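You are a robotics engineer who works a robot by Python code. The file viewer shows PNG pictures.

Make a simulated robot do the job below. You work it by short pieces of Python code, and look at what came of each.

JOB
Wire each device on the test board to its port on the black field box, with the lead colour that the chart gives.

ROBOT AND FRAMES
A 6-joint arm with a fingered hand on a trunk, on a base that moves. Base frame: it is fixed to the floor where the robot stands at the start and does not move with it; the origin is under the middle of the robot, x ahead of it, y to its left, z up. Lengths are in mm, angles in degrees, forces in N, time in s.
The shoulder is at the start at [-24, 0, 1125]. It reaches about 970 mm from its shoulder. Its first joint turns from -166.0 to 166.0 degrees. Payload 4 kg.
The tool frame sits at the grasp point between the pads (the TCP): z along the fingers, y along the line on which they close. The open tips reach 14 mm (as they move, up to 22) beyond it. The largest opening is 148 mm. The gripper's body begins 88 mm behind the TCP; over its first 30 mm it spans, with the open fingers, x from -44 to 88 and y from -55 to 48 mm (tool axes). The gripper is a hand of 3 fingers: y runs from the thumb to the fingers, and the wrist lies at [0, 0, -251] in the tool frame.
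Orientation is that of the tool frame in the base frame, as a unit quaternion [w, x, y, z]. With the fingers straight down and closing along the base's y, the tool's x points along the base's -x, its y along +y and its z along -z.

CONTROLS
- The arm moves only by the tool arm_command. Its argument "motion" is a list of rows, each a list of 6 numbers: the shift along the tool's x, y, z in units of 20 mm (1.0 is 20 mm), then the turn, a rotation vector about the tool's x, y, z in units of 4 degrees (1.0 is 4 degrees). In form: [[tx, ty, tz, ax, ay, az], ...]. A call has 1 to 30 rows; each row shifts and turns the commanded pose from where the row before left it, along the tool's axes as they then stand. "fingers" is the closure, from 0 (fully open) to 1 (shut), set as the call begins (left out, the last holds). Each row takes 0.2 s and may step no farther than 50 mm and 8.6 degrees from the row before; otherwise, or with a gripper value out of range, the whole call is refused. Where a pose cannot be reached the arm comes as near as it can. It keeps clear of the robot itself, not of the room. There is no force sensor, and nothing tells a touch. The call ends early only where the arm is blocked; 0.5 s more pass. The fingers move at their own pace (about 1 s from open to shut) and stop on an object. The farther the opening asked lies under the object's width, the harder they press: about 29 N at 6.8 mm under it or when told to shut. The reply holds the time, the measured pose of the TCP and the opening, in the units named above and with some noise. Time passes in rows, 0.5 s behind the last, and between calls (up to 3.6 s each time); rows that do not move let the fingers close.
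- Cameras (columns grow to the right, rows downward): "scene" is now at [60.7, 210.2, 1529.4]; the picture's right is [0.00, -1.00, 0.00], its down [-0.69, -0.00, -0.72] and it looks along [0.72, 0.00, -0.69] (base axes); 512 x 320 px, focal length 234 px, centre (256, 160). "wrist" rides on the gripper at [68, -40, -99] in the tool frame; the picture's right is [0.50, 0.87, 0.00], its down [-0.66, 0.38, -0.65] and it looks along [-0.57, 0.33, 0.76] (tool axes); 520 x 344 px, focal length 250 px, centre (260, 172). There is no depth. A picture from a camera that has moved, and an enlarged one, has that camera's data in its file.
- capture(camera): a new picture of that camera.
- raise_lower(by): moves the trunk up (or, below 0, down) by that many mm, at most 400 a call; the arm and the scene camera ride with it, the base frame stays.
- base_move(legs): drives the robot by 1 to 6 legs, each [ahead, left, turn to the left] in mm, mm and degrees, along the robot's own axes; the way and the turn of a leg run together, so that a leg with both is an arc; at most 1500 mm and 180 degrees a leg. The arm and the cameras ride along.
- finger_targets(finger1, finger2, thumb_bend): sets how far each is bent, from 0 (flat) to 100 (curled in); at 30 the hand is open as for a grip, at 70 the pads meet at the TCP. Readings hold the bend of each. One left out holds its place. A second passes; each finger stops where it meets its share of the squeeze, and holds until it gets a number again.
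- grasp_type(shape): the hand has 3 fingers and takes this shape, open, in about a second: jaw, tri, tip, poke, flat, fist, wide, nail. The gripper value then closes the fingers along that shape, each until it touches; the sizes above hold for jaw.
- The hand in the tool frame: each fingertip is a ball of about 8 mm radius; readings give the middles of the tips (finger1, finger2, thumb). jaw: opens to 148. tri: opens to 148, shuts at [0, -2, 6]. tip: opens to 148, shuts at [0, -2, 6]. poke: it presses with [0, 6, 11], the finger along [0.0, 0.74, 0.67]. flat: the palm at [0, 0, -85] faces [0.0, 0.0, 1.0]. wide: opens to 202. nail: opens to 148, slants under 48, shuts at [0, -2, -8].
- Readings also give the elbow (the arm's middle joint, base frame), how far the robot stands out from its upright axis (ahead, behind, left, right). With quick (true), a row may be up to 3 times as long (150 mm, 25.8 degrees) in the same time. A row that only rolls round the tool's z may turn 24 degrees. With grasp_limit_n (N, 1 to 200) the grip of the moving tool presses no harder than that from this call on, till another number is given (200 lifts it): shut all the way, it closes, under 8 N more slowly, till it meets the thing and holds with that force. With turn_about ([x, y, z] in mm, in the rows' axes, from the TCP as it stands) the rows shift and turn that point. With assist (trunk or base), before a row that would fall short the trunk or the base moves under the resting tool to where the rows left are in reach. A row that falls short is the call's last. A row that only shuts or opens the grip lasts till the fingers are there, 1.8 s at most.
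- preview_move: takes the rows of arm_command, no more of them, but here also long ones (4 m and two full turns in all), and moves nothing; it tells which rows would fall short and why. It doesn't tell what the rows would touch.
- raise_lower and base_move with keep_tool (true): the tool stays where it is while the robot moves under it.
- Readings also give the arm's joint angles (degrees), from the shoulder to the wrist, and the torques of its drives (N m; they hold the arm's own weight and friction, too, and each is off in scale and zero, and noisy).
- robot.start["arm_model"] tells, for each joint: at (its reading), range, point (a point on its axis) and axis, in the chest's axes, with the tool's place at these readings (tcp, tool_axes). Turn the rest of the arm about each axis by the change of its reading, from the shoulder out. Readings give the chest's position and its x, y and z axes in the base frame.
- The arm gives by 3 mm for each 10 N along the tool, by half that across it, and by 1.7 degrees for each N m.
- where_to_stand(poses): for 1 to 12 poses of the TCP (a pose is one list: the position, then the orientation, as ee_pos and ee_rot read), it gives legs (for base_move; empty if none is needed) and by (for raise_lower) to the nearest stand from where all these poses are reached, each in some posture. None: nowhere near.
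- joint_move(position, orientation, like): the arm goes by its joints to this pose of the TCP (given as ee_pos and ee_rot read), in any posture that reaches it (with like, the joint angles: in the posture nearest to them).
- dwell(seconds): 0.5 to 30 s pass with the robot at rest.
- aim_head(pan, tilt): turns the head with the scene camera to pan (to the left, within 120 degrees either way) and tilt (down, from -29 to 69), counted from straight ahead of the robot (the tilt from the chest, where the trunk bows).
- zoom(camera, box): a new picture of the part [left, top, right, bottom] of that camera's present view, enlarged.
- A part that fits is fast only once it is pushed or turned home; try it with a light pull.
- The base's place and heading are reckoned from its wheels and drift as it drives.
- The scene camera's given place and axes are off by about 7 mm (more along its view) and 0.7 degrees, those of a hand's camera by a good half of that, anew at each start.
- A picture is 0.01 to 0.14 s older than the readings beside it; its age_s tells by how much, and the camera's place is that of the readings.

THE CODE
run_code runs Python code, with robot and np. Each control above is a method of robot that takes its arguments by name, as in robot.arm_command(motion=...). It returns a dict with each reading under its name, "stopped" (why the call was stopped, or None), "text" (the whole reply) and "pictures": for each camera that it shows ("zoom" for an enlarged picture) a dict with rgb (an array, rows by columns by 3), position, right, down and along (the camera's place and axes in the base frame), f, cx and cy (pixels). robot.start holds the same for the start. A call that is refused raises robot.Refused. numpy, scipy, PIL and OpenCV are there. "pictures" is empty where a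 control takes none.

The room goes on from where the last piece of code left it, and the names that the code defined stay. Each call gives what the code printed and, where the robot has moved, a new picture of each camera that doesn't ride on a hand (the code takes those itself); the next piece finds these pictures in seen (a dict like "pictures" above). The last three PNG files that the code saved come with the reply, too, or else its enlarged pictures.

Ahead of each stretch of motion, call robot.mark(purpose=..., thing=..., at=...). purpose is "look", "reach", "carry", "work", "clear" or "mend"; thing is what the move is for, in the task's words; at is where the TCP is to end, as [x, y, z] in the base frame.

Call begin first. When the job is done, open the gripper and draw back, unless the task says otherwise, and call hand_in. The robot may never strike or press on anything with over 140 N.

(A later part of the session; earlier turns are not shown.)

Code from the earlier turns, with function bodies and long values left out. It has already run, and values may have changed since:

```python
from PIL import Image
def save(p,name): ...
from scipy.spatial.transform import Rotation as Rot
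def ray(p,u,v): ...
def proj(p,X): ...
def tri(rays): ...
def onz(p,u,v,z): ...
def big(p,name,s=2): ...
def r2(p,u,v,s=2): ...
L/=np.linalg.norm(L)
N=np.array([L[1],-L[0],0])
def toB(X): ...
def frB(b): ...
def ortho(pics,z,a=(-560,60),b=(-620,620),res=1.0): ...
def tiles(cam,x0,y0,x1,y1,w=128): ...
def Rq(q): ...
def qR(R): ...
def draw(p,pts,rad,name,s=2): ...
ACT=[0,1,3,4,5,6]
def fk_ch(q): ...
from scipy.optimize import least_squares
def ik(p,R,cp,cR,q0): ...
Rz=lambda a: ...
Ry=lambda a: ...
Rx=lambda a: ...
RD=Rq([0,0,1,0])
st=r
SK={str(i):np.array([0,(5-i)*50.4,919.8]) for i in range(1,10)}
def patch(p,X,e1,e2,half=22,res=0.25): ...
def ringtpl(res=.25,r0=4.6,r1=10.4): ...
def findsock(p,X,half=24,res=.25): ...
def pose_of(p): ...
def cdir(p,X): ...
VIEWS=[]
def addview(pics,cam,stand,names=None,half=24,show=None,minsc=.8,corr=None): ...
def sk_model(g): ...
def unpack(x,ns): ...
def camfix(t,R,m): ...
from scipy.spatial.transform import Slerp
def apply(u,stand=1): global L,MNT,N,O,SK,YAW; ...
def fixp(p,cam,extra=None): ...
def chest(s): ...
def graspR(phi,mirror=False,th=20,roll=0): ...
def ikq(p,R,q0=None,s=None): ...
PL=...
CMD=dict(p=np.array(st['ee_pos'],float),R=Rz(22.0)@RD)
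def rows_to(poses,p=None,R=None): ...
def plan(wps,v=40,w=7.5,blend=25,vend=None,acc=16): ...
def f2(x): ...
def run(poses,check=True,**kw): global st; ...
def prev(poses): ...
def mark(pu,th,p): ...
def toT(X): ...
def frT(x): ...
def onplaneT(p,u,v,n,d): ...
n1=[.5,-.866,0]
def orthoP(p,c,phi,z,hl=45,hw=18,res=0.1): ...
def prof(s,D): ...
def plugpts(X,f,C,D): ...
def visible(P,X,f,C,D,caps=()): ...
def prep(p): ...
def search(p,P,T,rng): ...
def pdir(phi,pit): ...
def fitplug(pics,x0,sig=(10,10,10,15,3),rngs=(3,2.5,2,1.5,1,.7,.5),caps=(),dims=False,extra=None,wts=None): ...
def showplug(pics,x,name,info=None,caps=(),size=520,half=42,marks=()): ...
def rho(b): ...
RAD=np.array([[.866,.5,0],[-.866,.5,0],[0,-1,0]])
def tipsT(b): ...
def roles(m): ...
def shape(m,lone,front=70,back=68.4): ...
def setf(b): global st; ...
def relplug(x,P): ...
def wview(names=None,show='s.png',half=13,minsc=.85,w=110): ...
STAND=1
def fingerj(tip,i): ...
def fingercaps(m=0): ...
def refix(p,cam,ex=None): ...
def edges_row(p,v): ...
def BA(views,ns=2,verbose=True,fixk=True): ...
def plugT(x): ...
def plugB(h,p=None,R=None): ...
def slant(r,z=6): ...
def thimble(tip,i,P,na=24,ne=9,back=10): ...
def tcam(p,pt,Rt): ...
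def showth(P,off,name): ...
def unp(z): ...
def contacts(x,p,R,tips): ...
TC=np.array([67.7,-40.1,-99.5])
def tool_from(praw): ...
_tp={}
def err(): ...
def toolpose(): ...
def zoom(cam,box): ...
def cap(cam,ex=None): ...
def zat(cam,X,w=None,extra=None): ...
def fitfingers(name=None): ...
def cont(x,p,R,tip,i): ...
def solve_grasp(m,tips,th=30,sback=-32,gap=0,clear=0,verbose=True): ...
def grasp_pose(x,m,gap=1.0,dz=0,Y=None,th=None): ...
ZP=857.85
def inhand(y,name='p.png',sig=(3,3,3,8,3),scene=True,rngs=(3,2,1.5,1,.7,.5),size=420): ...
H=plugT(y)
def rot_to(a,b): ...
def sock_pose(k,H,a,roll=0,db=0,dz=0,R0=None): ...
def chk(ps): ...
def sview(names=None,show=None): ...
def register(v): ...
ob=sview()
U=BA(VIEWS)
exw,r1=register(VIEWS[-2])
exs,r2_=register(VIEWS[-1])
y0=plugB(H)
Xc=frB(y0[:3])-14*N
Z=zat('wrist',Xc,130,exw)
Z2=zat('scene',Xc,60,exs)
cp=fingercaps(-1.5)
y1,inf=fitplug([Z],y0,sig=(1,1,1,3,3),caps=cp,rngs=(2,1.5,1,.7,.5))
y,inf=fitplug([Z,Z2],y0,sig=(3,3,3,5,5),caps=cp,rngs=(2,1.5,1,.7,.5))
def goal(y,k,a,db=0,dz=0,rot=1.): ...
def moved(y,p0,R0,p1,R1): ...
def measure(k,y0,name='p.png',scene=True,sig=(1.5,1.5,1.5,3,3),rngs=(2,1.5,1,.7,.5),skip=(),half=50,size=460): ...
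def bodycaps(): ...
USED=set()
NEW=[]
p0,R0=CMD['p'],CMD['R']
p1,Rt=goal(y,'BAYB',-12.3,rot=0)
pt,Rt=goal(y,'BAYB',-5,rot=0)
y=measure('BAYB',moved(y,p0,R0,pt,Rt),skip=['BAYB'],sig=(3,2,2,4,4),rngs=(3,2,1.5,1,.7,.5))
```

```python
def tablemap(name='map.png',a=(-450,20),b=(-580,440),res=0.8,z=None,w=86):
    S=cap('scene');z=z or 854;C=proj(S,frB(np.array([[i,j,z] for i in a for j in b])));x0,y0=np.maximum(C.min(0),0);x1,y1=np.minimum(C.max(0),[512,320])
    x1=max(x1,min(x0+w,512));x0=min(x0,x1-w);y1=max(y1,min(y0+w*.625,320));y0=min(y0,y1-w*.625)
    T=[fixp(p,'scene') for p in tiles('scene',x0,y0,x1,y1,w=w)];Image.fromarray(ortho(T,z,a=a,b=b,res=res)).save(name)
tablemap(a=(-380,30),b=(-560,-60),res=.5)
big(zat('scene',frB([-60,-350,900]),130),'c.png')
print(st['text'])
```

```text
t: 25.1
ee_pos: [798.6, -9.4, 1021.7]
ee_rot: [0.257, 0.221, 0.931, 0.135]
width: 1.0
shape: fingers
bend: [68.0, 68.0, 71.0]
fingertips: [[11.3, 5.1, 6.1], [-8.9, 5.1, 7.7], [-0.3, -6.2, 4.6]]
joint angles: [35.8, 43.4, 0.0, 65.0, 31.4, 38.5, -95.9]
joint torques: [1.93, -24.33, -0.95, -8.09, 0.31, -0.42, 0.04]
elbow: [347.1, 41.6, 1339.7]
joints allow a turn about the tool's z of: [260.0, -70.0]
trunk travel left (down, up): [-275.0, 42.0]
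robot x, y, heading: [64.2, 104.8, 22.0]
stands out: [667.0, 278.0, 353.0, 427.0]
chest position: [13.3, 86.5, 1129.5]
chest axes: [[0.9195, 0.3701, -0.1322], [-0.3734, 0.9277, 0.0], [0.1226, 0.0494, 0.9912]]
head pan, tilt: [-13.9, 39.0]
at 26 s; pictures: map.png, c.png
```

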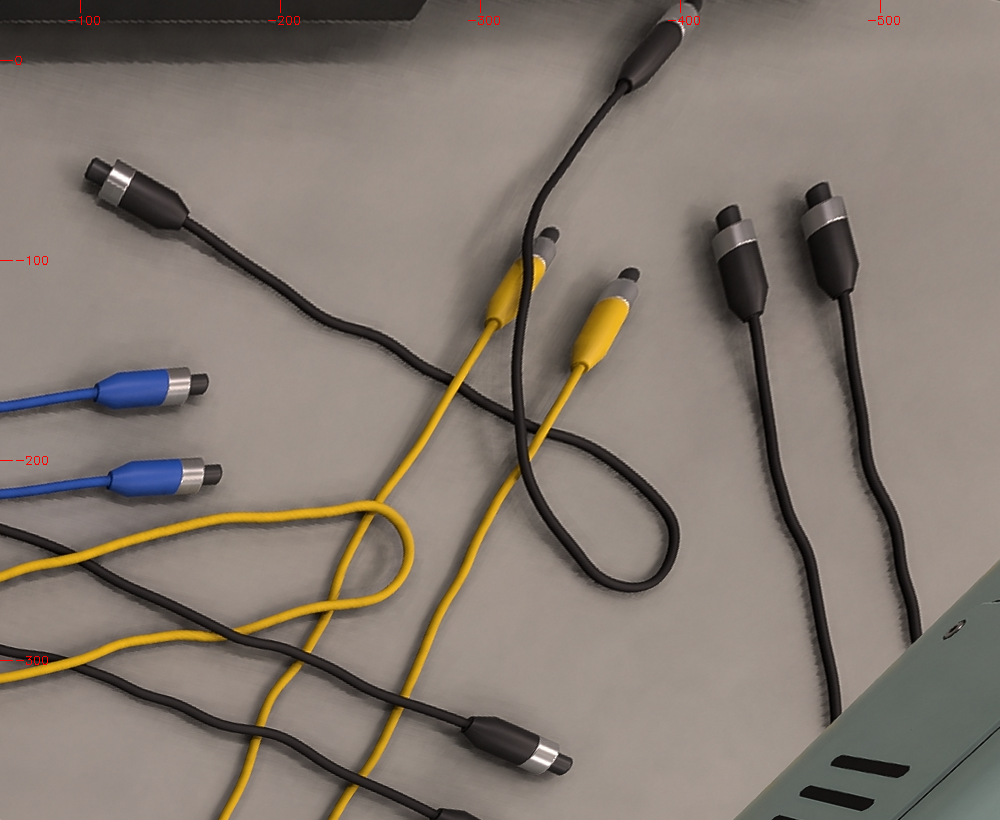

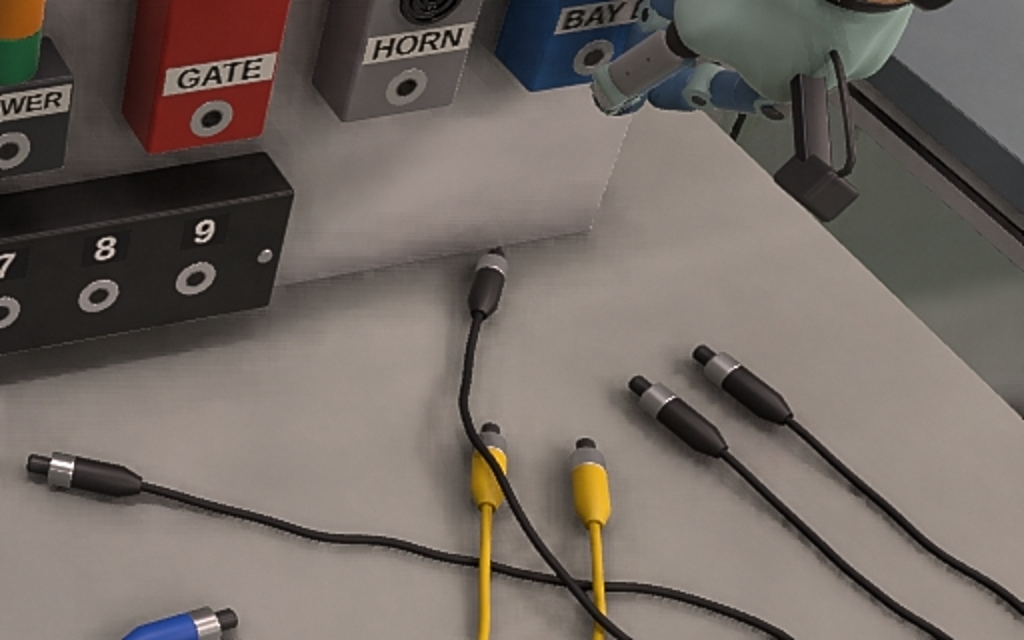

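```python
ANG=[30,150,270]
def gR(phi,j,th,roll=0): return Rz(YAW+phi)@Rx(roll)@Ry(-th)@RD@Rz(180-ANG[j])
for th in (40,):
  for k,(a,b,ph) in PL.items():
    o=[]
    for j in (1,0):
        q,e=ikq(frB([a,b,875]),gR(ph,j,th),[0,35,0,80,np.sign(ph)*40,45,-89-ph*1.3+180-ANG[j]]);o.append((q[ACT].round().astype(int).tolist(),round(e)))
    print(k,o)
  for k in ['SCANNER','BAYA','DOCK','BAYB','1','4','5','6','9']:
    print(k,[(lambda z:(z[0][ACT].round().astype(int).tolist(),round(z[1])))(ikq(frB(SK[k]+[-25,0,12]),gR(0,j,th),[0,35,0,80,0,25,-89+180-ANG[j]])) for j in (1,0)])
Zs=zat('scene',frB([-68,-128,858]))
x,inf=fitplug([Zs],[-60,-113,ZP,62,0],sig=(10,10,.2,15,.2),rngs=(5,4,3,2,1.5,1,.7,.5));print(f2(x),inf['inl'],inf['n']);showplug([Zs],x,'p.png',size=300);xp=x
```

```text
K1a [([43, 53, 77, 69, 38, -166], 0), ([43, 53, 77, 69, 38, -46], 0)]
K1b [([45, 59, 65, 62, 43, -158], 0), ([45, 59, 65, 62, 43, -39], 0)]
K2a [([23, 51, 79, 56, 55, -183], 0), ([23, 51, 79, 56, 55, -63], 0)]
K2b [([23, 46, 90, 60, 52, -190], 0), ([23, 46, 90, 60, 52, -70], 0)]
K3a [([17, 35, 116, -60, 45, 89], 0), ([17, 35, 116, -60, 45, 209], 0)]
K3b [([17, 33, 122, -58, 45, 94], 0), ([17, 33, 122, -58, 45, 214], 0)]
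Y1a [([24, 40, 106, 18, -12, -68], 0), ([24, 40, 106, 18, -12, 52], 0)]
Y1b [([28, 40, 106, 1, -12, -55], 0), ([28, 40, 106, 1, -12, 65], 0)]
Y2a [([9, 36, 114, 55, 51, -212], 0), ([9, 36, 114, 55, 51, -92], 0)]
Y2b [([10, 33, 124, 58, 48, -219], 0), ([10, 33, 124, 58, 48, -99], 0)]
Y3a [([-19, 57, 64, 46, 57, -172], 0), ([-19, 57, 64, 46, 57, -52], 0)]
Y3b [([-23, 48, 86, 61, 39, -177], 0), ([-23, 48, 86, 61, 39, -57], 0)]
B1a [([-25, 51, 78, 42, 60, -188], 0), ([-25, 51, 78, 42, 60, -68], 0)]
B1b [([-22, 48, 86, 40, 62, -196], 0), ([-22, 48, 86, 40, 62, -76], 0)]
B2a [([-18, 44, 94, -79, 33, 61], 0), ([-18, 44, 94, -79, 33, 181], 0)]
B2b [([-14, 41, 101, -88, 31, 68], 0), ([-14, 41, 101, -88, 31, 188], 0)]
B3a [([-6, 42, 97, -56, 52, 77], 0), ([-6, 42, 97, -56, 52, 197], 0)]
B3b [([-6, 38, 107, -60, 49, 83], 0), ([-6, 39, 107, -60, 49, 203], 0)]
SCANNER [([-41, 49, 57, -44, 43, 5], 0), ([-41, 49, 57, -44, 43, 126], 0)]
BAYA [([-33, 39, 77, -50, 32, 9], 0), ([-33, 39, 77, -50, 32, 129], 0)]
DOCK [([-3, 25, 101, -16, 7, -42], 0), ([-3, 25, 101, -16, 7, 78], 0)]
BAYB [([37, 44, 68, 47, 38, -128], 0), ([37, 44, 68, 47, 38, -8], 0)]
1 [([-24, 42, 90, -81, 18, 37], 0), ([-24, 42, 91, -81, 18, 157], 0)]
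4 [([-8, 36, 101, 54, -8, -108], 0), ([-8, 36, 101, 53, -8, 13], 0)]
5 [([-3, 36, 102, 20, -6, -78], 0), ([-3, 36, 102, 20, -6, 42], 0)]
6 [([3, 36, 102, -24, -6, -38], 0), ([3, 36, 102, -24, -6, 82], 0)]
9 [([20, 39, 95, -90, -15, 16], 0), ([20, 39, 95, -90, -15, 136], 0)]
[-61.63, -112.13, 857.85, 60.49, 0.07] 108 108
at 26 s; pictures: p.png
```

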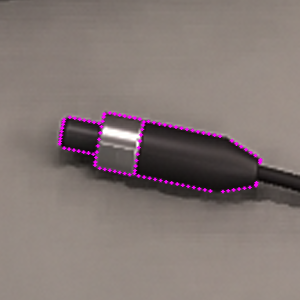

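```python
cp1,cR1=chest(st)
def ikS(p,R,q0,da=0,db=0,dz=0): return ik(p,R,cp1+da*N+db*L+[0,0,dz],cR1,q0)
for da,dz in [(-70,0),(-110,0),(0,-150),(-60,-100),(-60,-200)]:
    o=[]
    for k,th in [('5',38),('3',38),('1',38),('DOCK',38),('BAYB',38),('SCANNER',38)]:
        q,e=ikS(frB(SK[k]+[-22,0,12]),gR(0,1,th),[0,35,0,80,0,25,-59],da,0,dz);o.append((k,q[[3,4,5]].round().astype(int).tolist(),round(e)))
    for k,j in [('K1b',1),('B1a',0),('Y3a',0),('Y1a',1),('K2a',0)]:
        a,b,ph=PL[k];q,e=ikS(frB([a,b,875]),gR(ph,j,38),[0,35,0,80,np.sign(ph)*40,45,-89-ph*1.3+180-ANG[j]],da,0,dz);o.append((k,q[[3,4,5]].round().astype(int).tolist(),round(e)))
    print(da,dz,o)
```

```text
-70 0 [('5', [83, -12, 8], 0), ('3', [79, -41, 13], 0), ('1', [70, -44, 22], 0), ('DOCK', [81, -5, 19], 0), ('BAYB', [37, 31, 49], 0), ('SCANNER', [12, -29, 60], 6), ('K1b', [40, 47, 48], 0), ('B1a', [57, 37, 70], 0), ('Y3a', [27, 38, 72], 0), ('Y1a', [89, -81, 5], 0), ('K2a', [56, 48, 60], 0)]
-110 0 [('5', [71, -6, 14], 0), ('3', [67, -27, 19], 0), ('1', [56, -33, 27], 0), ('DOCK', [69, -4, 25], 0), ('BAYB', [12, 26, 56], 11), ('SCANNER', [12, -28, 53], 28), ('K1b', [12, 39, 56], 6), ('B1a', [38, 35, 79], 0), ('Y3a', [12, 37, 74], 20), ('Y1a', [79, -43, 9], 0), ('K2a', [36, 44, 67], 0)]
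0 -150 [('5', [96, -7, 17], 0), ('3', [92, -29, 21], 0), ('1', [84, -38, 29], 0), ('DOCK', [87, -4, 32], 0), ('BAYB', [49, 32, 57], 0), ('SCANNER', [31, -31, 65], 0), ('K1b', [62, 47, 52], 0), ('B1a', [77, 36, 70], 0), ('Y3a', [62, 39, 66], 0), ('Y1a', [103, -15, 10], 0), ('K2a', [77, 47, 64], 0)]
-60 -100 [('5', [83, -6, 17], 0), ('3', [80, -26, 21], 0), ('1', [71, -34, 29], 0), ('DOCK', [77, -3, 30], 0), ('BAYB', [26, 27, 61], 0), ('SCANNER', [12, -28, 65], 13), ('K1b', [45, 44, 53], 0), ('B1a', [61, 35, 75], 0), ('Y3a', [36, 37, 74], 0), ('Y1a', [92, -26, 11], 0), ('K2a', [60, 45, 65], 0)]
-60 -200 [('5', [77, -3, 30], 0), ('3', [73, -17, 33], 0), ('1', [63, -25, 40], 0), ('DOCK', [64, -2, 45], 0), ('BAYB', [12, 25, 70], 17), ('SCANNER', [12, -28, 67], 33), ('K1b', [36, 39, 63], 0), ('B1a', [55, 34, 84], 0), ('Y3a', [22, 35, 87], 0), ('Y1a', [87, -11, 22], 0), ('K2a', [54, 42, 74], 0)]
at 26 s; pictures: none, as the robot has not moved
```

```python
TH=38;Rg=gR(xp[3],0,TH);ph=frB(xp[:3])-24*pdir(xp[3],0)+[0,0,13+50+140]
Rm=Slerp([0,1],Rot.from_matrix([CMD['R'],Rg]))([.08]).as_matrix()
ps=plan([(CMD['p']-55*N+[0,0,20],Rm[0]),(ph,Rg)],v=40,blend=40);chk(ps);prev(ps)
mark('reach','black lead, second plug',ph-[0,0,140])
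run(ps)
st=robot.raise_lower(by=-70);print(st['text']);print(toB(st['ee_pos'])-toB(CMD['p']),toB(st['chest position']))
```

```text
q min [25, 34, 67, 32, 39, -97, 0] max [38, 42, 76, 45, 67, -45, 0]
every row is in reach
fingertips at the last pose, as now bent (base frame): [[661.0, 242.0, 1063.0], [669.0, 228.0, 1052.0], [656.0, 230.0, 1055.0]]
t 28.6 rows 12 at [-73.22, -132.48, 1059.6] err [0.96, 0.58, -0.98] [0.14, -0.04, -0.09] q [25, 34, 76, 46, 67, -45]
t: 30.0
ee_pos: [660.4, 230.1, 991.8]
ee_rot: [-0.143, 0.525, 0.786, 0.292]
width: 1.0
shape: fingers
bend: [68.0, 68.0, 71.0]
fingertips: [[11.3, 5.1, 6.1], [-8.0, 5.1, 7.0], [-0.3, -6.2, 4.6]]
joint angles: [24.8, 33.5, 0.0, 72.6, 46.1, 68.4, -44.1]
joint torques: [1.38, -21.84, -0.92, -7.61, 0.68, 0.13, 0.06]
elbow: [311.8, 96.8, 1300.7]
trunk travel left (down, up): [-205.0, 112.0]
robot x, y, heading: [64.3, 104.8, 22.0]
stands out: [627.0, 307.0, 353.0, 310.0]
chest position: [1.4, 82.9, 1058.0]
chest axes: [[0.913, 0.3675, -0.1773], [-0.3734, 0.9277, 0.0], [0.1645, 0.0662, 0.9842]]
head pan, tilt: [-13.9, 39.0]
[  0.3   1.4 -69.1] [-739.4  -22.1 1058. ]
at 30 s; pictures: scene
```

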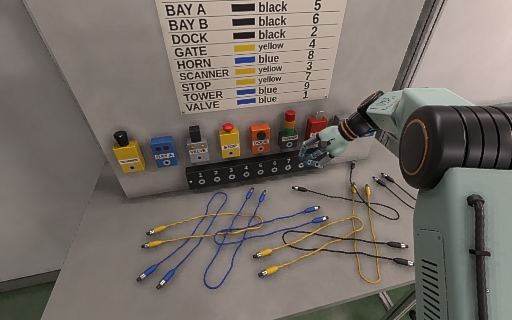

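```python
st=robot.raise_lower(by=-70);print(st['chest position'],st['chest axes'],st['joint angles'],st['stopped'])
CMD['p']=CMD['p']-[0,0,140];_tp.clear();print(err())
setf([95,62.5,62.5])
W=cap('wrist');big(W,'w.png');Z2=zat('scene',frT([0,0,-25]),80);draw(Z2,[frT(f) for f in st['fingertips']],8,'h2.png')
```

```text
[2.3, 81.9, 992.2] [[0.9087, 0.3658, -0.2014], [-0.3734, 0.9277, 0.0], [0.1868, 0.0752, 0.9795]] [25.0, 32.4, 0.0, 72.6, 46.8, 68.6, -44.5] None
(array([1.6, 0.4, 1.4]), array([-0.1, -0.2,  0. ]))
bend [89.0, 62.0, 62.0] tips [[-16.9, -9.4, -22.7], [-19.9, 11.0, 5.8], [0.1, -23.0, 6.1]]
at 33 s; pictures: scene, w.png, h2.png
```

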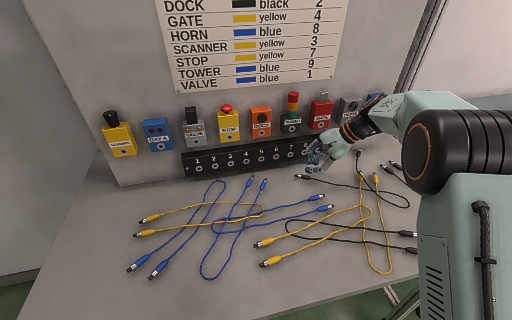

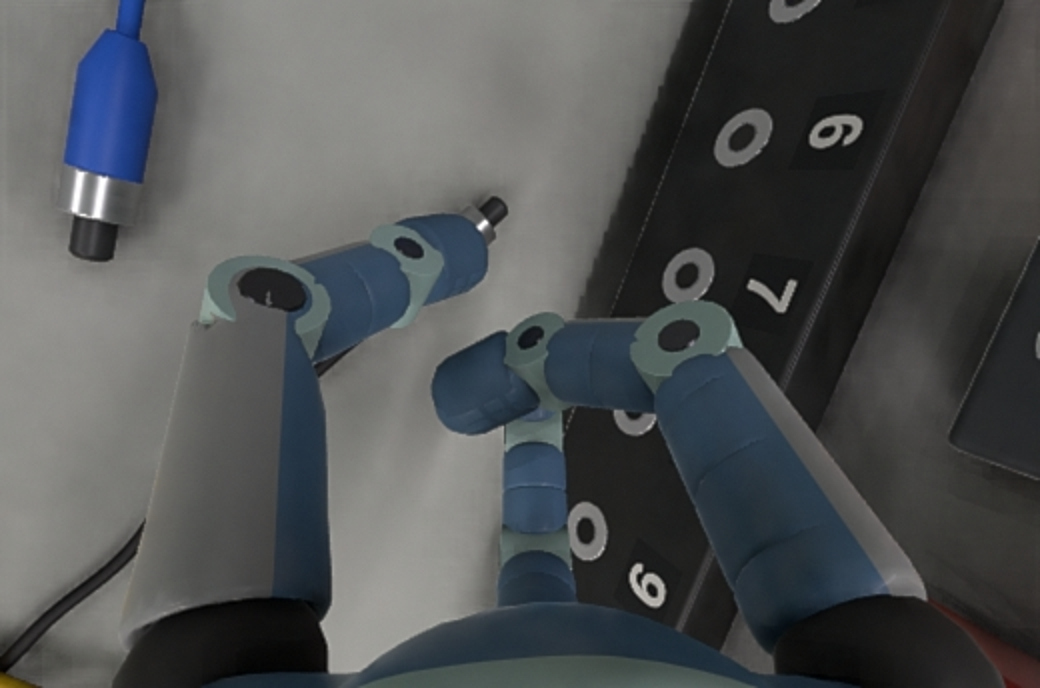

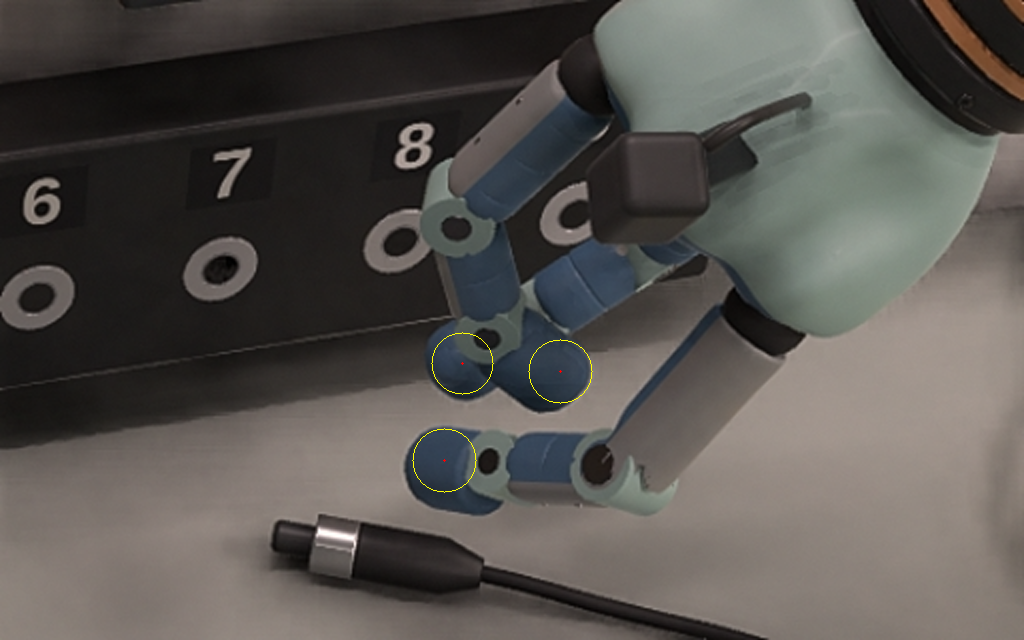

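```python
for nm,u,v in [('PIP',679,335),('DIP',532,337)]:
    print(nm,[(lambda x:np.round([x@[.866,.5,0],x[2]],1))(onplaneT(W,u/2,v/2,n1,d)) for d in(8,9.5)])
for nm,u,v in [('PIP',271,290),('DIP',408,248)]: print('thumb',nm,[onplaneT(W,u/2,v/2,[1,0,0],d).round(1) for d in(8,9.5)])
_fj=fingerj
def fingerj(tip,i):
    if tip[2]<-10: return [RAD[i]*37+[0,0,-88],RAD[i]*30+[0,0,-33],RAD[i]*0+[0,0,-20],np.array(tip,float)]
    return _fj(tip,i)
TIPS=fitfingers();print(TIPS)
def pinch_geo(j,th,tips,r=None,clear=0):
    R=gR(0,j,th);ii=[i for i in range(3) if i!=j];t=np.array(tips,float).copy()
    if r is not None:
        for i in ii: t[i]=t[i]+RAD[i]*(r-t[i]@RAD[i])+[0,0,1.]
    x=np.zeros(5);p=frB([0,0,0.])-R@t[ii].mean(0);c=[cont(x,p,R,t[i],i) for i in ii];p=p+[0,0,clear-min(c[0][0],c[1][0])]
    c=[cont(x,p,R,t[i],i) for i in ii]
    return toB(p),np.round(c,1).tolist(),[relplug(x,p+R@J).round().tolist() for J in fingerj(t[j],j)],[relplug(x,p+R@J).round().tolist() for J in fingerj(t[ii[0]],ii[0])]
for th in (28,33,38): print(th,pinch_geo(0,th,TIPS),'\n  ',pinch_geo(0,th,TIPS,19.5)[:2])
```

```text
PIP [array([ 31.5, -37.9]), array([ 31.6, -39.5])]
DIP [array([  2.7, -21. ]), array([  3.5, -23.1])]
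thumb PIP [array([  8. , -53.8, -40.1]), array([  9.5, -53.5, -41.8])]
thumb DIP [array([  8. , -36.4, -12.1]), array([  9.5, -36.6, -14.5])]
[[-16.7  -9.7 -21.3]
 [-19.9  11.    5.8]
 [ -0.5 -23.6   5.8]]
28 (array([ 7.9, -0.4, 14.5]), [[0.2, 3.9, -1.0, 9.0, 9.7], [0.0, 3.9, -1.4, 8.3, 9.2]], [[-1.0, -0.0, 110.0], [19.0, -0.0, 58.0], [-2.0, -0.0, 32.0], [-19.0, -0.0, 24.0]], [[-50.0, -32.0, 83.0], [-33.0, -45.0, 36.0], [-12.0, -30.0, 15.0], [0.0, -20.0, 4.0]]) 
   (array([ 5.8,  0. , 14.5]), [[0.1, 0.7, -1.2, 10.2, 9.6], [0.0, 0.7, -1.3, 10.0, 9.5]])
33 (array([ 6.9, -0.4, 15.3]), [[0.3, 3.9, -0.9, 9.1, 9.7], [0.0, 3.9, -1.3, 8.3, 9.3]], [[-10.0, -0.0, 109.0], [14.0, -0.0, 59.0], [-4.0, -0.0, 32.0], [-21.0, -0.0, 23.0]], [[-57.0, -32.0, 79.0], [-36.0, -45.0, 33.0], [-13.0, -30.0, 14.0], [0.0, -20.0, 4.0]]) 
   (array([ 4.8,  0. , 15.1]), [[0.1, 0.8, -1.1, 10.1, 9.6], [0.0, 0.7, -1.2, 9.9, 9.5]])
38 (array([ 5.9, -0.4, 15.9]), [[0.3, 3.9, -0.8, 9.1, 9.7], [0.0, 3.9, -1.2, 8.2, 9.3]], [[-19.0, -0.0, 108.0], [9.0, -0.0, 60.0], [-6.0, -0.0, 32.0], [-23.0, -0.0, 21.0]], [[-63.0, -32.0, 74.0], [-38.0, -45.0, 30.0], [-14.0, -30.0, 13.0], [0.0, -20.0, 4.0]]) 
   (array([ 3.8,  0. , 15.5]), [[0.1, 0.7, -1.1, 10.0, 9.6], [0.0, 0.7, -1.1, 9.8, 9.6]])
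at 33 s; pictures: 424_zoom.png
```

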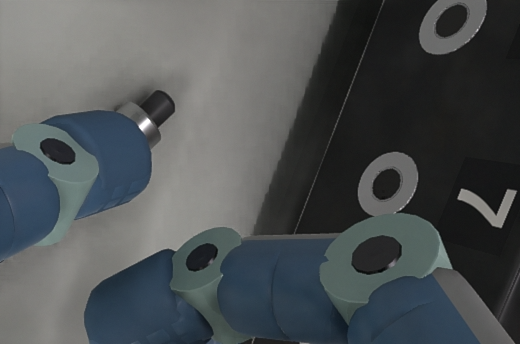

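```python
TH=35
def fingerj(tip,i):
    if tip[2]<-10: return [RAD[i]*37+[0,0,-88],RAD[i]*31+[0,0,-38],RAD[i]*3+[0,0,-21],np.array(tip,float)]
    return _fj(tip,i)
VIEWS.extend(NEW);NEW=[]
ob=wview(show=None);print(list(ob));ob=sview();print(len(ob))
U=BA(VIEWS);apply(U)
exw,_=register(VIEWS[-2]);exs,_=register(VIEWS[-1]);print(f2(exw),f2(exs))
Xc=frB(xp[:3])-14*pdir(*xp[3:]);pics=[zat('wrist',Xc,130,exw),zat('scene',Xc,60,exs)];cp=fingercaps(-1)
x,inf=fitplug(pics,xp,sig=(5,5,5,5,.3),caps=cp);print(f2(x),inf['inl'],inf['n']);showplug(pics,x,'p.png',size=300,caps=cp)
TIPS=fitfingers();g=pinch_geo(0,TH,TIPS);print(TIPS,g[:2])
```

```text
['6']
15
wrist [-2.6, 3.25, -2.55, 0.26, -0.38, 0.17] +- [0.28, 0.65, 0.61, 0.05, 0.06, 0.06]
scene [4.47, -3.77, -1.5, 0.01, -0.51, -0.01] +- [0.65, 0.91, 0.59, 0.04, 0.06, 0.05]
b [[20.57, 0.9, -0.3], [19.62, 4.16, -0.02]] +- [[0.71, 0.87, 0.08], [0.45, 0.43, 0.07]]
z 904.0 0.7 rms [0.01, 0.03, 0.01, 0.02, 0.0, 0.03] cost 20 last [0.02, -0.04, 0.01, -0.0, -0.0, 0.0]
[0.1, 0.01, -0.04, 0.0, 0.0, 0.0] [0.04, -0.07, 0.01, -0.0, -0.0, 0.0]
[-62.22, -111.78, 857.79, 60.34, -0.04] 143 145
[[-16.8  -9.6 -20.2]
 [-19.9  11.    5.8]
 [ -0.  -23.8   6.1]] (array([ 6.3, -0.5, 15.5]), [[0.3, 4.1, -1.1, 9.0, 9.5], [-0.0, 4.1, -1.1, 8.2, 9.5]])
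at 33 s; pictures: p.png
```

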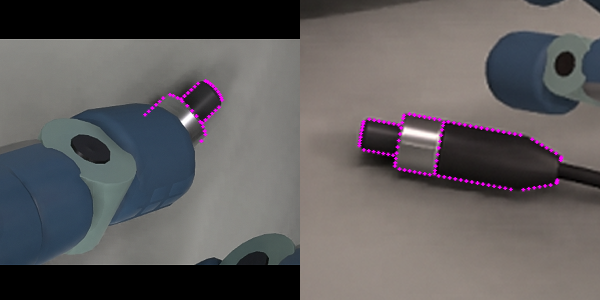

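```python
ZP=857.8;xp=x.copy();xp[2]=ZP;xp[4]=0
def pinch_pose(x,j,s=-27,dz=-1.0,th=None,roll=0):
    th=th or TH;R=gR(x[3],j,th,roll);t=np.mean([RAD[i]*23.2+[0,0,6] for i in range(3) if i!=j],0)
    return frB(x[:3])+s*pdir(*x[3:5])+[0,0,3.9+dz]-R@t,R
pg,Rg=pinch_pose(xp,0);print(relplug(xp,pg))
mark('reach','black lead, second plug',pg)
ps=plan([(pg+[0,0,25],Rg),(pg,Rg)],v=20,blend=8,acc=6);chk(ps);run(ps);print(st['fingertips'],st['joint torques'])
y=inhand(xp,sig=(2,2,1,3,1))
```

```text
[-20.9  -0.   14.5]
q min [23, 33, 73, 44, 63, -46, 0] max [25, 35, 75, 46, 68, -44, 0]
t 34.3 rows 6 at [-70.87, -131.02, 871.9] err [2.01, -0.72, -0.0] [-0.18, -0.01, -0.17] q [23, 35, 75, 45, 63, -46]
[[-17.4, -9.9, -36.0], [-19.9, 11.0, 5.8], [-0.2, -15.3, -1.0]] [1.33, -22.45, -0.86, -7.4, 0.54, 0.1, 0.11]
plug [-61.82, -111.95, 858.49, 60.06, 0.3] 143 156 tips [[-17.34, -10.24, -32.14], [-18.63, 11.08, 5.97], [0.72, -16.82, -0.99]]
contacts [[27.7, 12.4, -53.3, 86.6, -41.4], [-0.8, 4.6, -26.9, 6.1, -16.3], [6.4, -0.2, -29.1, 32.1, -18.0]]
at 35 s; pictures: scene, p.png
```

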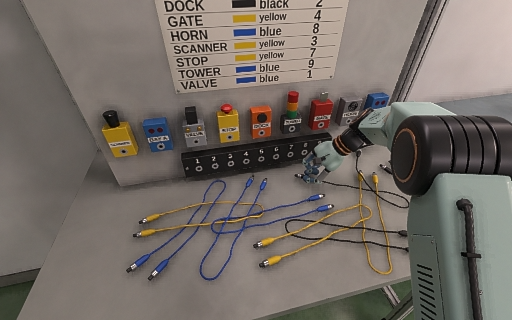

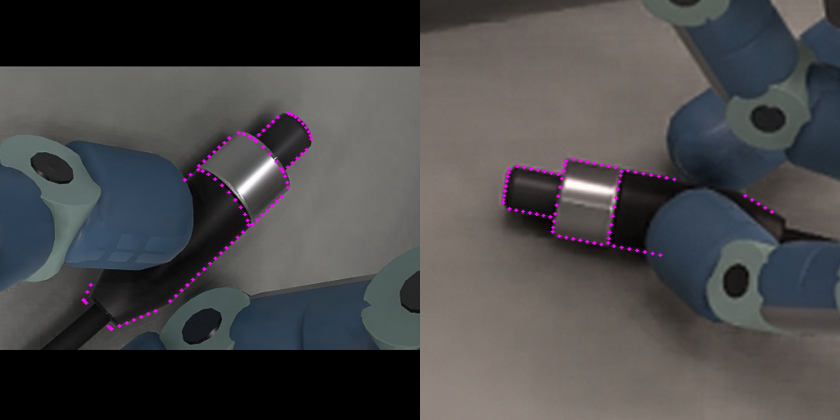

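```python
print(st['text'])
big(cap('wrist'),'w.png');Z2=zat('scene',frT([0,0,-20]),70);draw(Z2,[frT(f) for f in st['fingertips']],8,'h2.png')
```

```text
t: 34.3
ee_pos: [662.0, 231.7, 871.9]
ee_rot: [-0.131, 0.533, 0.791, 0.269]
width: 25.0
shape: fingers
bend: [95.0, 62.0, 63.0]
fingertips: [[-17.4, -9.9, -36.0], [-19.9, 11.0, 5.8], [-0.2, -15.3, -1.0]]
joint angles: [23.3, 35.1, 0.0, 74.8, 45.0, 63.1, -45.5]
joint torques: [1.33, -22.45, -0.86, -7.4, 0.54, 0.1, 0.11]
elbow: [322.1, 105.5, 1222.2]
joints allow a turn about the tool's z of: [210.0, -120.0]
trunk travel left (down, up): [-135.0, 182.0]
robot x, y, heading: [64.2, 104.8, 22.0]
stands out: [634.0, 317.0, 353.0, 298.0]
chest position: [2.2, 81.9, 992.2]
chest axes: [[0.9087, 0.3658, -0.2013], [-0.3734, 0.9277, 0.0], [0.1867, 0.0752, 0.9795]]
head pan, tilt: [-13.9, 39.0]
at 35 s; pictures: w.png, h2.png
```

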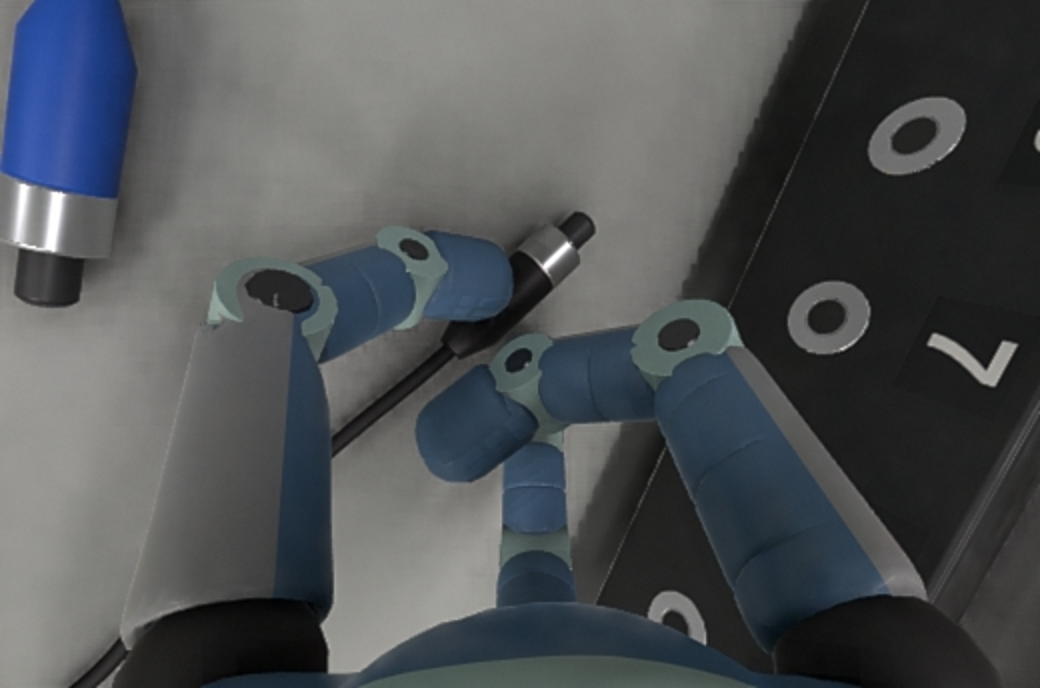

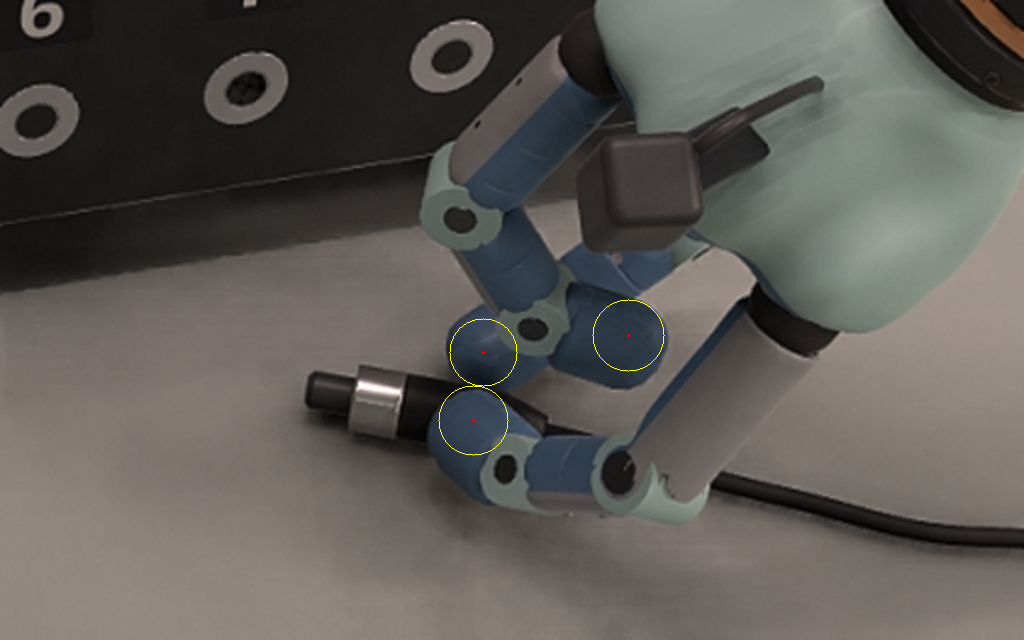

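```python
mark('mend','black lead, second plug',pg)
pg2=pg-np.array([1.5*N[0],1.5*N[1],0])+.6*L
run([(pg2+[0,0,4],Rg),(pg2+[0,0,9],Rg)]);print(st['fingertips'],st['bend'],st['joint torques'])
y=inhand(xp,sig=(2,2,1,3,1))
```

```text
t 35.5 rows 2 at [-73.26, -129.73, 881.5] err [0.71, -0.19, 1.02] [-0.16, 0.1, -0.24] q [23, 34, 75, 45, 64, -45]
[[-17.4, -9.9, -36.0], [-19.9, 11.0, 5.8], [-0.2, -15.3, -1.0]] [95.0, 62.0, 63.0] [1.67, -22.01, -0.83, -7.58, 0.46, 0.24, 0.09]
plug [-62.83, -111.44, 859.5, 60.13, 0.19] 131 146 tips [[-17.33, -10.19, -32.07], [-18.84, 11.09, 5.98], [0.68, -16.76, -0.92]]
contacts [[36.6, 21.3, -53.7, 89.5, -41.7], [8.1, 5.6, -27.9, 28.3, -16.8], [15.3, 6.9, -29.4, 46.8, -18.2]]
at 36 s; pictures: scene, p.png
```

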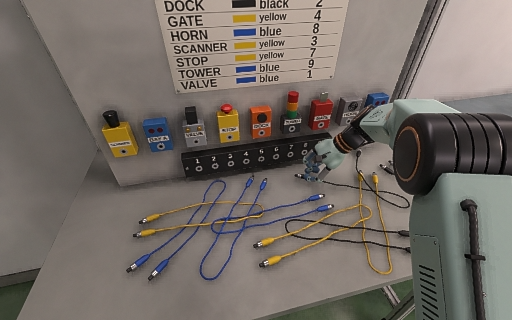

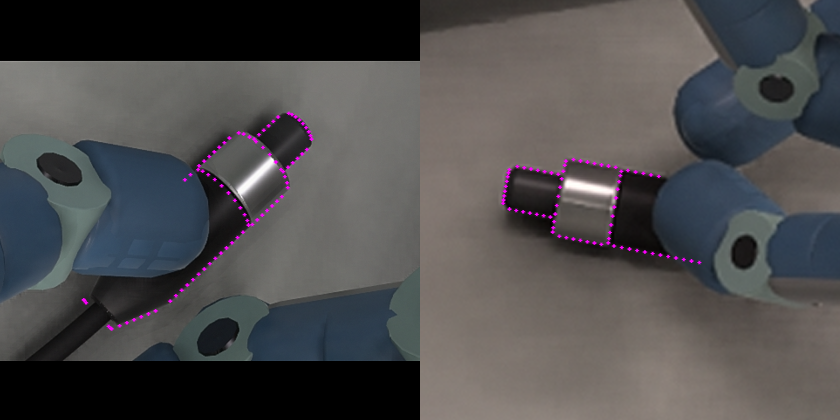

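```python
setf([None,None,62])
if st['fingertips'][2][2]>4:
    run([(pg2+[0,0,5.5],Rg),(pg2+[0,0,2.5],Rg),(pg2+[0,0,.6],Rg)]);print(st['fingertips'],st['bend'],st['joint torques'])
y=inhand(xp,sig=(2,2,1,3,1))
```

```text
bend [95.0, 62.0, 63.0] tips [[-17.4, -9.9, -36.0], [-19.9, 11.0, 5.8], [-0.2, -15.3, -1.0]] 
plug [-62.9, -111.41, 859.58, 60.08, 0.1] 130 144 tips [[-17.33, -10.18, -32.05], [-17.37, 11.07, 5.88], [0.7, -16.76, -0.93]]
contacts [[36.3, 21.0, -53.6, 89.9, -41.6], [8.6, 5.3, -26.8, 30.0, -15.7], [15.1, 6.6, -29.3, 46.7, -18.2]]
at 36 s; pictures: scene, p.png
```

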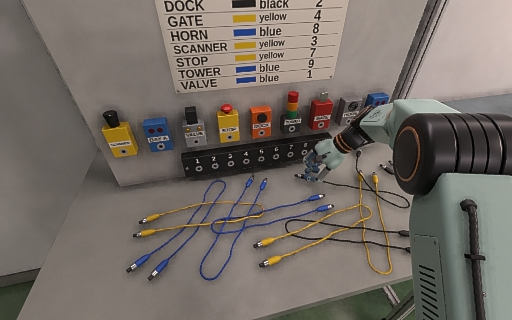

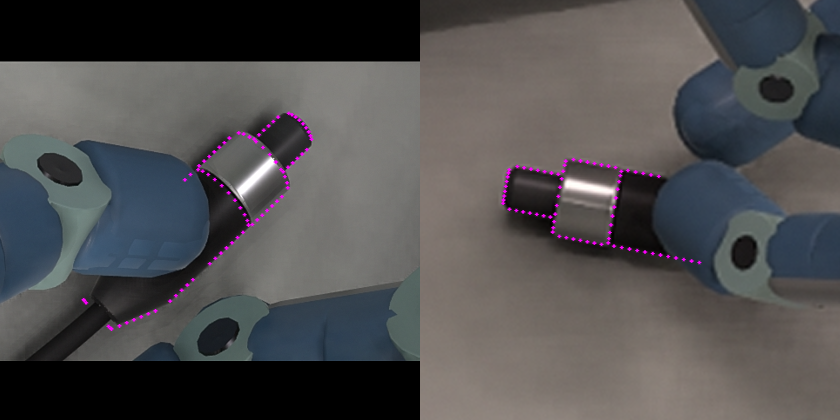

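```python
setf([None,None,58])
im=Image.fromarray(np.asarray(cap('wrist')['rgb']).astype('uint8'));im.save('w.png')
```

```text
bend [95.0, 62.0, 59.0] tips [[-17.4, -9.9, -36.0], [-19.9, 11.0, 5.8], [0.0, -24.4, 0.1]]
at 37 s; pictures: scene, w.png
```

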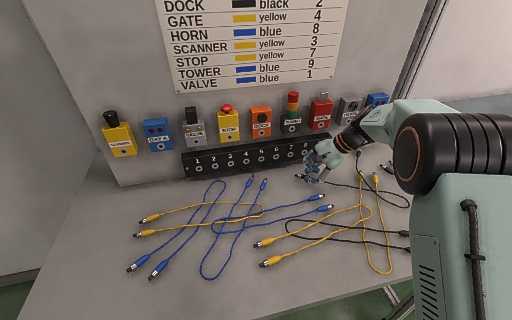

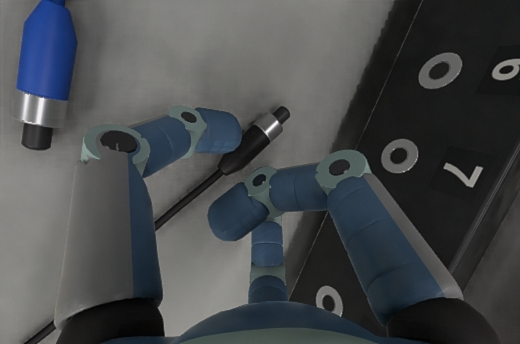

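```python
st=robot.arm_command(motion=[[0,0,0,0,0,0]],fingers=0.8);print(st['t'],st['bend'],st['fingertips'])
setf([86,None,None])
st=robot.dwell(seconds=1.0);print(st['t'],st['bend'],st['fingertips'])
im=Image.fromarray(np.asarray(cap('wrist')['rgb']).astype('uint8'));im.save('w.png')
```

```text
37.6 [89.0, 62.0, 40.0] [[-12.9, -7.8, -25.3], [-19.9, 11.0, 5.8], [-0.4, -32.2, 3.5]]
bend [85.0, 62.0, 44.0] tips [[-13.1, -7.5, -17.7], [-19.9, 11.0, 5.8], [0.3, -57.7, 5.3]] 
40.0 [86.0, 62.0, 34.0] [[-12.4, -6.8, -19.1], [-19.9, 11.0, 5.8], [0.3, -57.7, 5.3]]
at 40 s; pictures: scene, w.png
```

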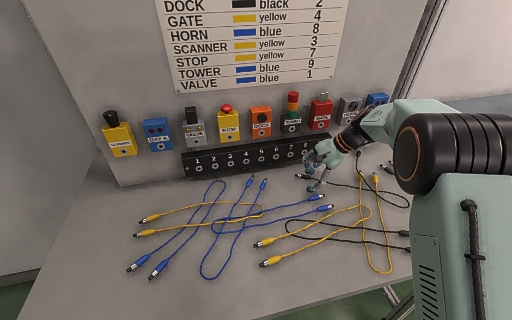

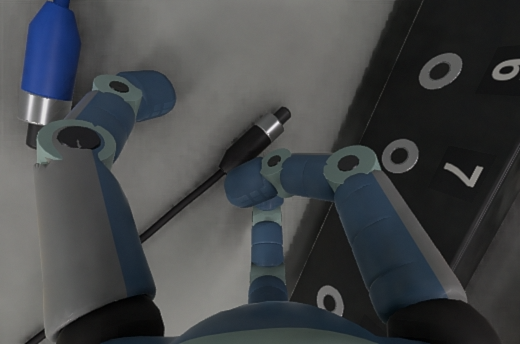

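```python
run([(pg2+[0,0,16],Rg),(pg2+[0,0,24],Rg)]);print(st['bend'],st['fingertips'])
setf([86,62,62])
st=robot.dwell(seconds=1.0);print(st['t'],st['bend'],st['fingertips'])
im=Image.fromarray(np.asarray(cap('wrist')['rgb']).astype('uint8'));im.save('w.png')
```

```text
t 40.9 rows 2 at [-73.8, -129.73, 894.7] err [0.97, -0.26, -0.75] [-0.18, 0.05, -0.26] q [24, 33, 74, 44, 65, -44]
[86.0, 62.0, 34.0] [[-12.4, -6.8, -19.1], [-19.9, 11.0, 5.8], [0.3, -57.7, 5.3]]
bend [86.0, 62.0, 63.0] tips [[-12.4, -6.8, -19.1], [-19.9, 11.0, 5.8], [0.3, -16.6, -0.1]] 
42.9 [86.0, 62.0, 63.0] [[-12.4, -6.8, -19.1], [-19.9, 11.0, 5.8], [-0.1, -15.7, -0.1]]
at 43 s; pictures: scene, w.png
```

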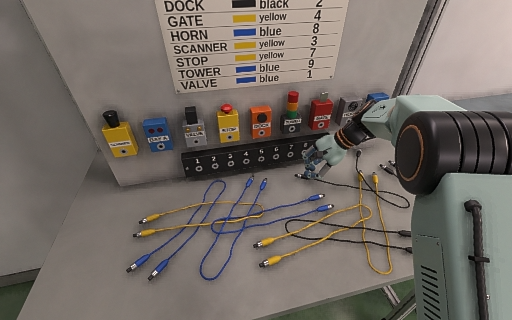

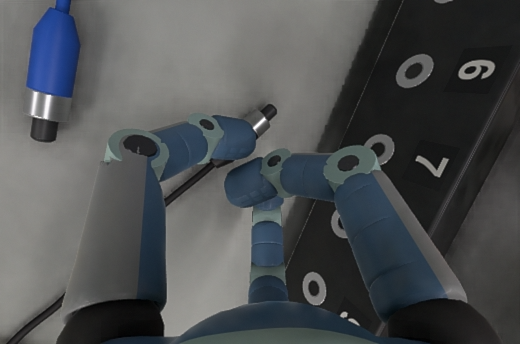

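```python
setf([66,None,None])
im=Image.fromarray(np.asarray(cap('wrist')['rgb']).astype('uint8'));im.save('w.png')
```

```text
bend [66.0, 62.0, 62.0] tips [[13.1, 8.5, 6.4], [-19.9, 11.0, 5.8], [-0.3, -22.6, 5.4]]
at 44 s; pictures: scene, w.png
```

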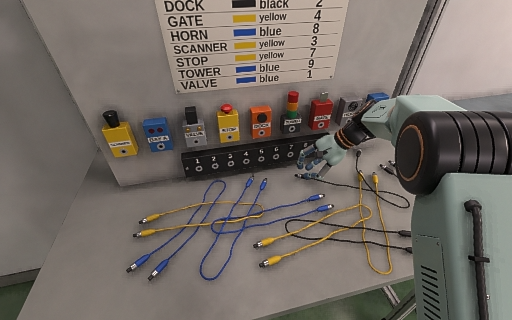

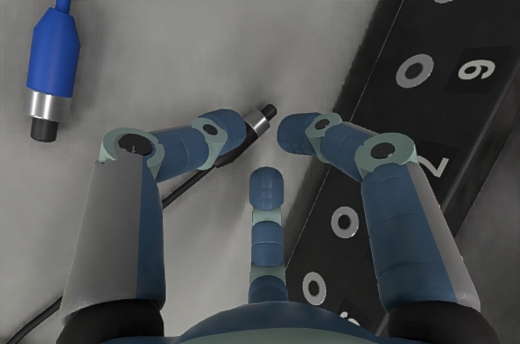

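```python
setf([62,85,None])
st=robot.dwell(seconds=1.0);print(st['t'],st['bend'],st['fingertips'])
im=Image.fromarray(np.asarray(cap('wrist')['rgb']).astype('uint8'));im.save('w.png')
```

```text
bend [62.0, 84.0, 61.0] tips [[19.3, 11.7, 5.9], [10.6, -5.8, -15.8], [-0.3, -22.6, 5.0]] 
46.0 [62.0, 85.0, 63.0] [[19.3, 11.7, 5.9], [11.5, -6.2, -17.1], [0.4, -19.2, 2.6]]
at 46 s; pictures: scene, w.png
```

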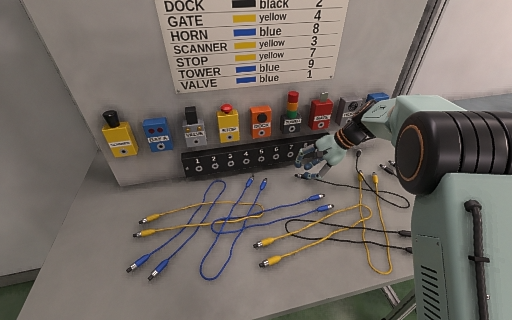

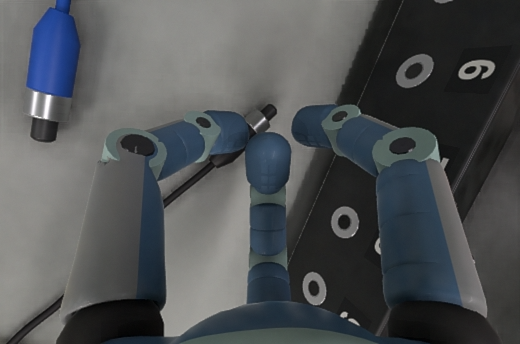

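```python
st=robot.dwell(seconds=1.0);print(st['t'],st['bend'],st['fingertips'])
setf([None,83,None])
st=robot.dwell(seconds=1.0);print(st['t'],st['bend'],st['fingertips'])
im=Image.fromarray(np.asarray(cap('wrist')['rgb']).astype('uint8'));im.save('w.png')
```

```text
47.0 [62.0, 85.0, 63.0] [[19.3, 11.7, 5.9], [11.5, -6.2, -17.1], [-0.1, -15.5, 0.3]]
bend [62.0, 83.0, 63.0] tips [[19.3, 11.7, 5.9], [11.0, -5.8, -13.8], [-0.1, -15.5, 0.3]] 
48.9 [62.0, 83.0, 63.0] [[19.3, 11.7, 5.9], [11.0, -5.8, -13.8], [-0.1, -15.5, 0.3]]
at 49 s; pictures: scene, w.png
```

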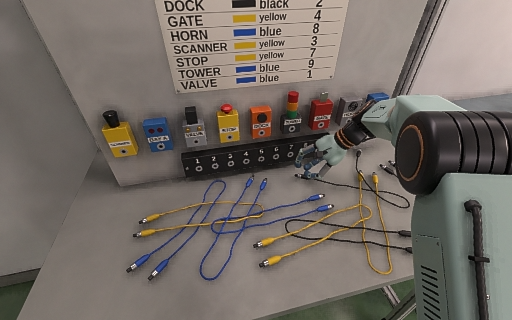

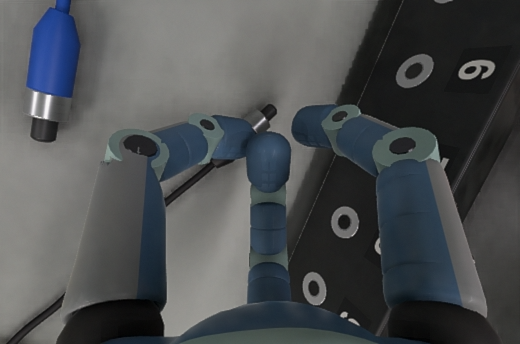

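```python
def tipat(i,r,z=6): return RAD[i]*r+[0,0,z]
def geo(j,th,eps,s=-31,pen=1.3):
    ii=[i for i in range(3) if i!=j];x=np.zeros(5)
    def mk(y):
        t=np.zeros((3,3));t[ii[0]]=tipat(ii[0],y[4],7);t[ii[1]]=tipat(ii[1],y[5],7);t[j]=tipat(j,y[6]);return frB(y[:3]),gR(eps,j,th,y[3]),t
    def f(y):
        p,R,t=mk(y);c=[cont(x,p,R,t[n],n) for n in range(3)];a,b=c[ii[0]],c[ii[1]]
        return [a[0],b[0],a[1]+pen,b[1]+pen,a[2]-s,b[2]-s,c[j][1]]
    y=least_squares(f,[-27,.5,15,1,18,18,12],diff_step=.03).x;p,R,t=mk(y);c=cont(x,p,R,t[j],j)
    print(th,eps,'y',np.round(y,1).tolist(),'top: s,ang,front',np.round(c[2:],1).tolist(),'DIP,PIP',[relplug(x,p+R@J).round().tolist() for J in _fj(t[j],j)[2:0:-1]],'pinchPIP z',[round(relplug(x,p+R@_fj(t[i],i)[1])[2]) for i in ii],'cam',relplug(x,p+R@TC).round())
for th,eps in [(42,0),(46,0),(50,0),(38,12),(42,12),(46,12),(36,20),(40,20)]: geo(1,th,eps)
```

```text
42 0 y [-28.4, -0.0, 14.8, -0.0, 16.8, 16.8, 8.8] top: s,ang,front [-15.7, 90.0, -5.4] DIP,PIP [[-16.0, 0.0, 37.0], [-17.0, 0.0, 72.0]] pinchPIP z [26, 26] cam [-153.   -1.   36.]
46 0 y [-29.2, -0.0, 14.9, -0.0, 16.8, 16.8, 7.4] top: s,ang,front [-17.4, 90.0, -7.3] DIP,PIP [[-19.0, 0.0, 37.0], [-22.0, 0.0, 72.0]] pinchPIP z [23, 23] cam [-155.   -1.   27.]
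50 0 y [-30.1, -0.0, 15.0, -0.0, 16.9, 16.9, 6.4] top: s,ang,front [-19.2, 90.0, -8.9] DIP,PIP [[-21.0, 0.0, 38.0], [-27.0, 0.0, 73.0]] pinchPIP z [20, 20] cam [-157.   -1.   19.]
38 12 y [-29.7, 9.0, 13.3, -8.1, 8.2, 24.3, 6.6] top: s,ang,front [-18.8, 53.5, -8.2] DIP,PIP [[-17.0, 15.0, 34.0], [-17.0, 20.0, 69.0]] pinchPIP z [21, 34] cam [-151.  -13.   43.]
42 12 y [-30.7, 9.4, 13.2, -9.4, 7.8, 24.7, 5.4] top: s,ang,front [-20.9, 52.6, -10.4] DIP,PIP [[-20.0, 15.0, 34.0], [-22.0, 21.0, 69.0]] pinchPIP z [17, 31] cam [-154.  -14.   34.]
46 12 y [-31.7, 9.8, 12.9, -10.9, 7.3, 25.1, 4.4] top: s,ang,front [-22.7, 51.2, -12.0] DIP,PIP [[-23.0, 16.0, 35.0], [-27.0, 22.0, 69.0]] pinchPIP z [13, 29] cam [-155.  -15.   25.]
36 20 y [-32.8, 13.6, 11.1, -13.0, 2.4, 28.3, 2.6] top: s,ang,front [-25.3, 31.7, -14.8] DIP,PIP [[-21.0, 23.0, 31.0], [-21.0, 31.0, 65.0]] pinchPIP z [17, 37] cam [-150.  -22.   45.]
40 20 y [-33.9, 14.1, 10.6, -15.2, 1.7, 28.7, 1.8] top: s,ang,front [-26.9, 29.9, -16.3] DIP,PIP [[-24.0, 23.0, 31.0], [-27.0, 32.0, 65.0]] pinchPIP z [12, 35] cam [-153.  -23.   36.]
at 49 s; pictures: none, as the robot has not moved
```

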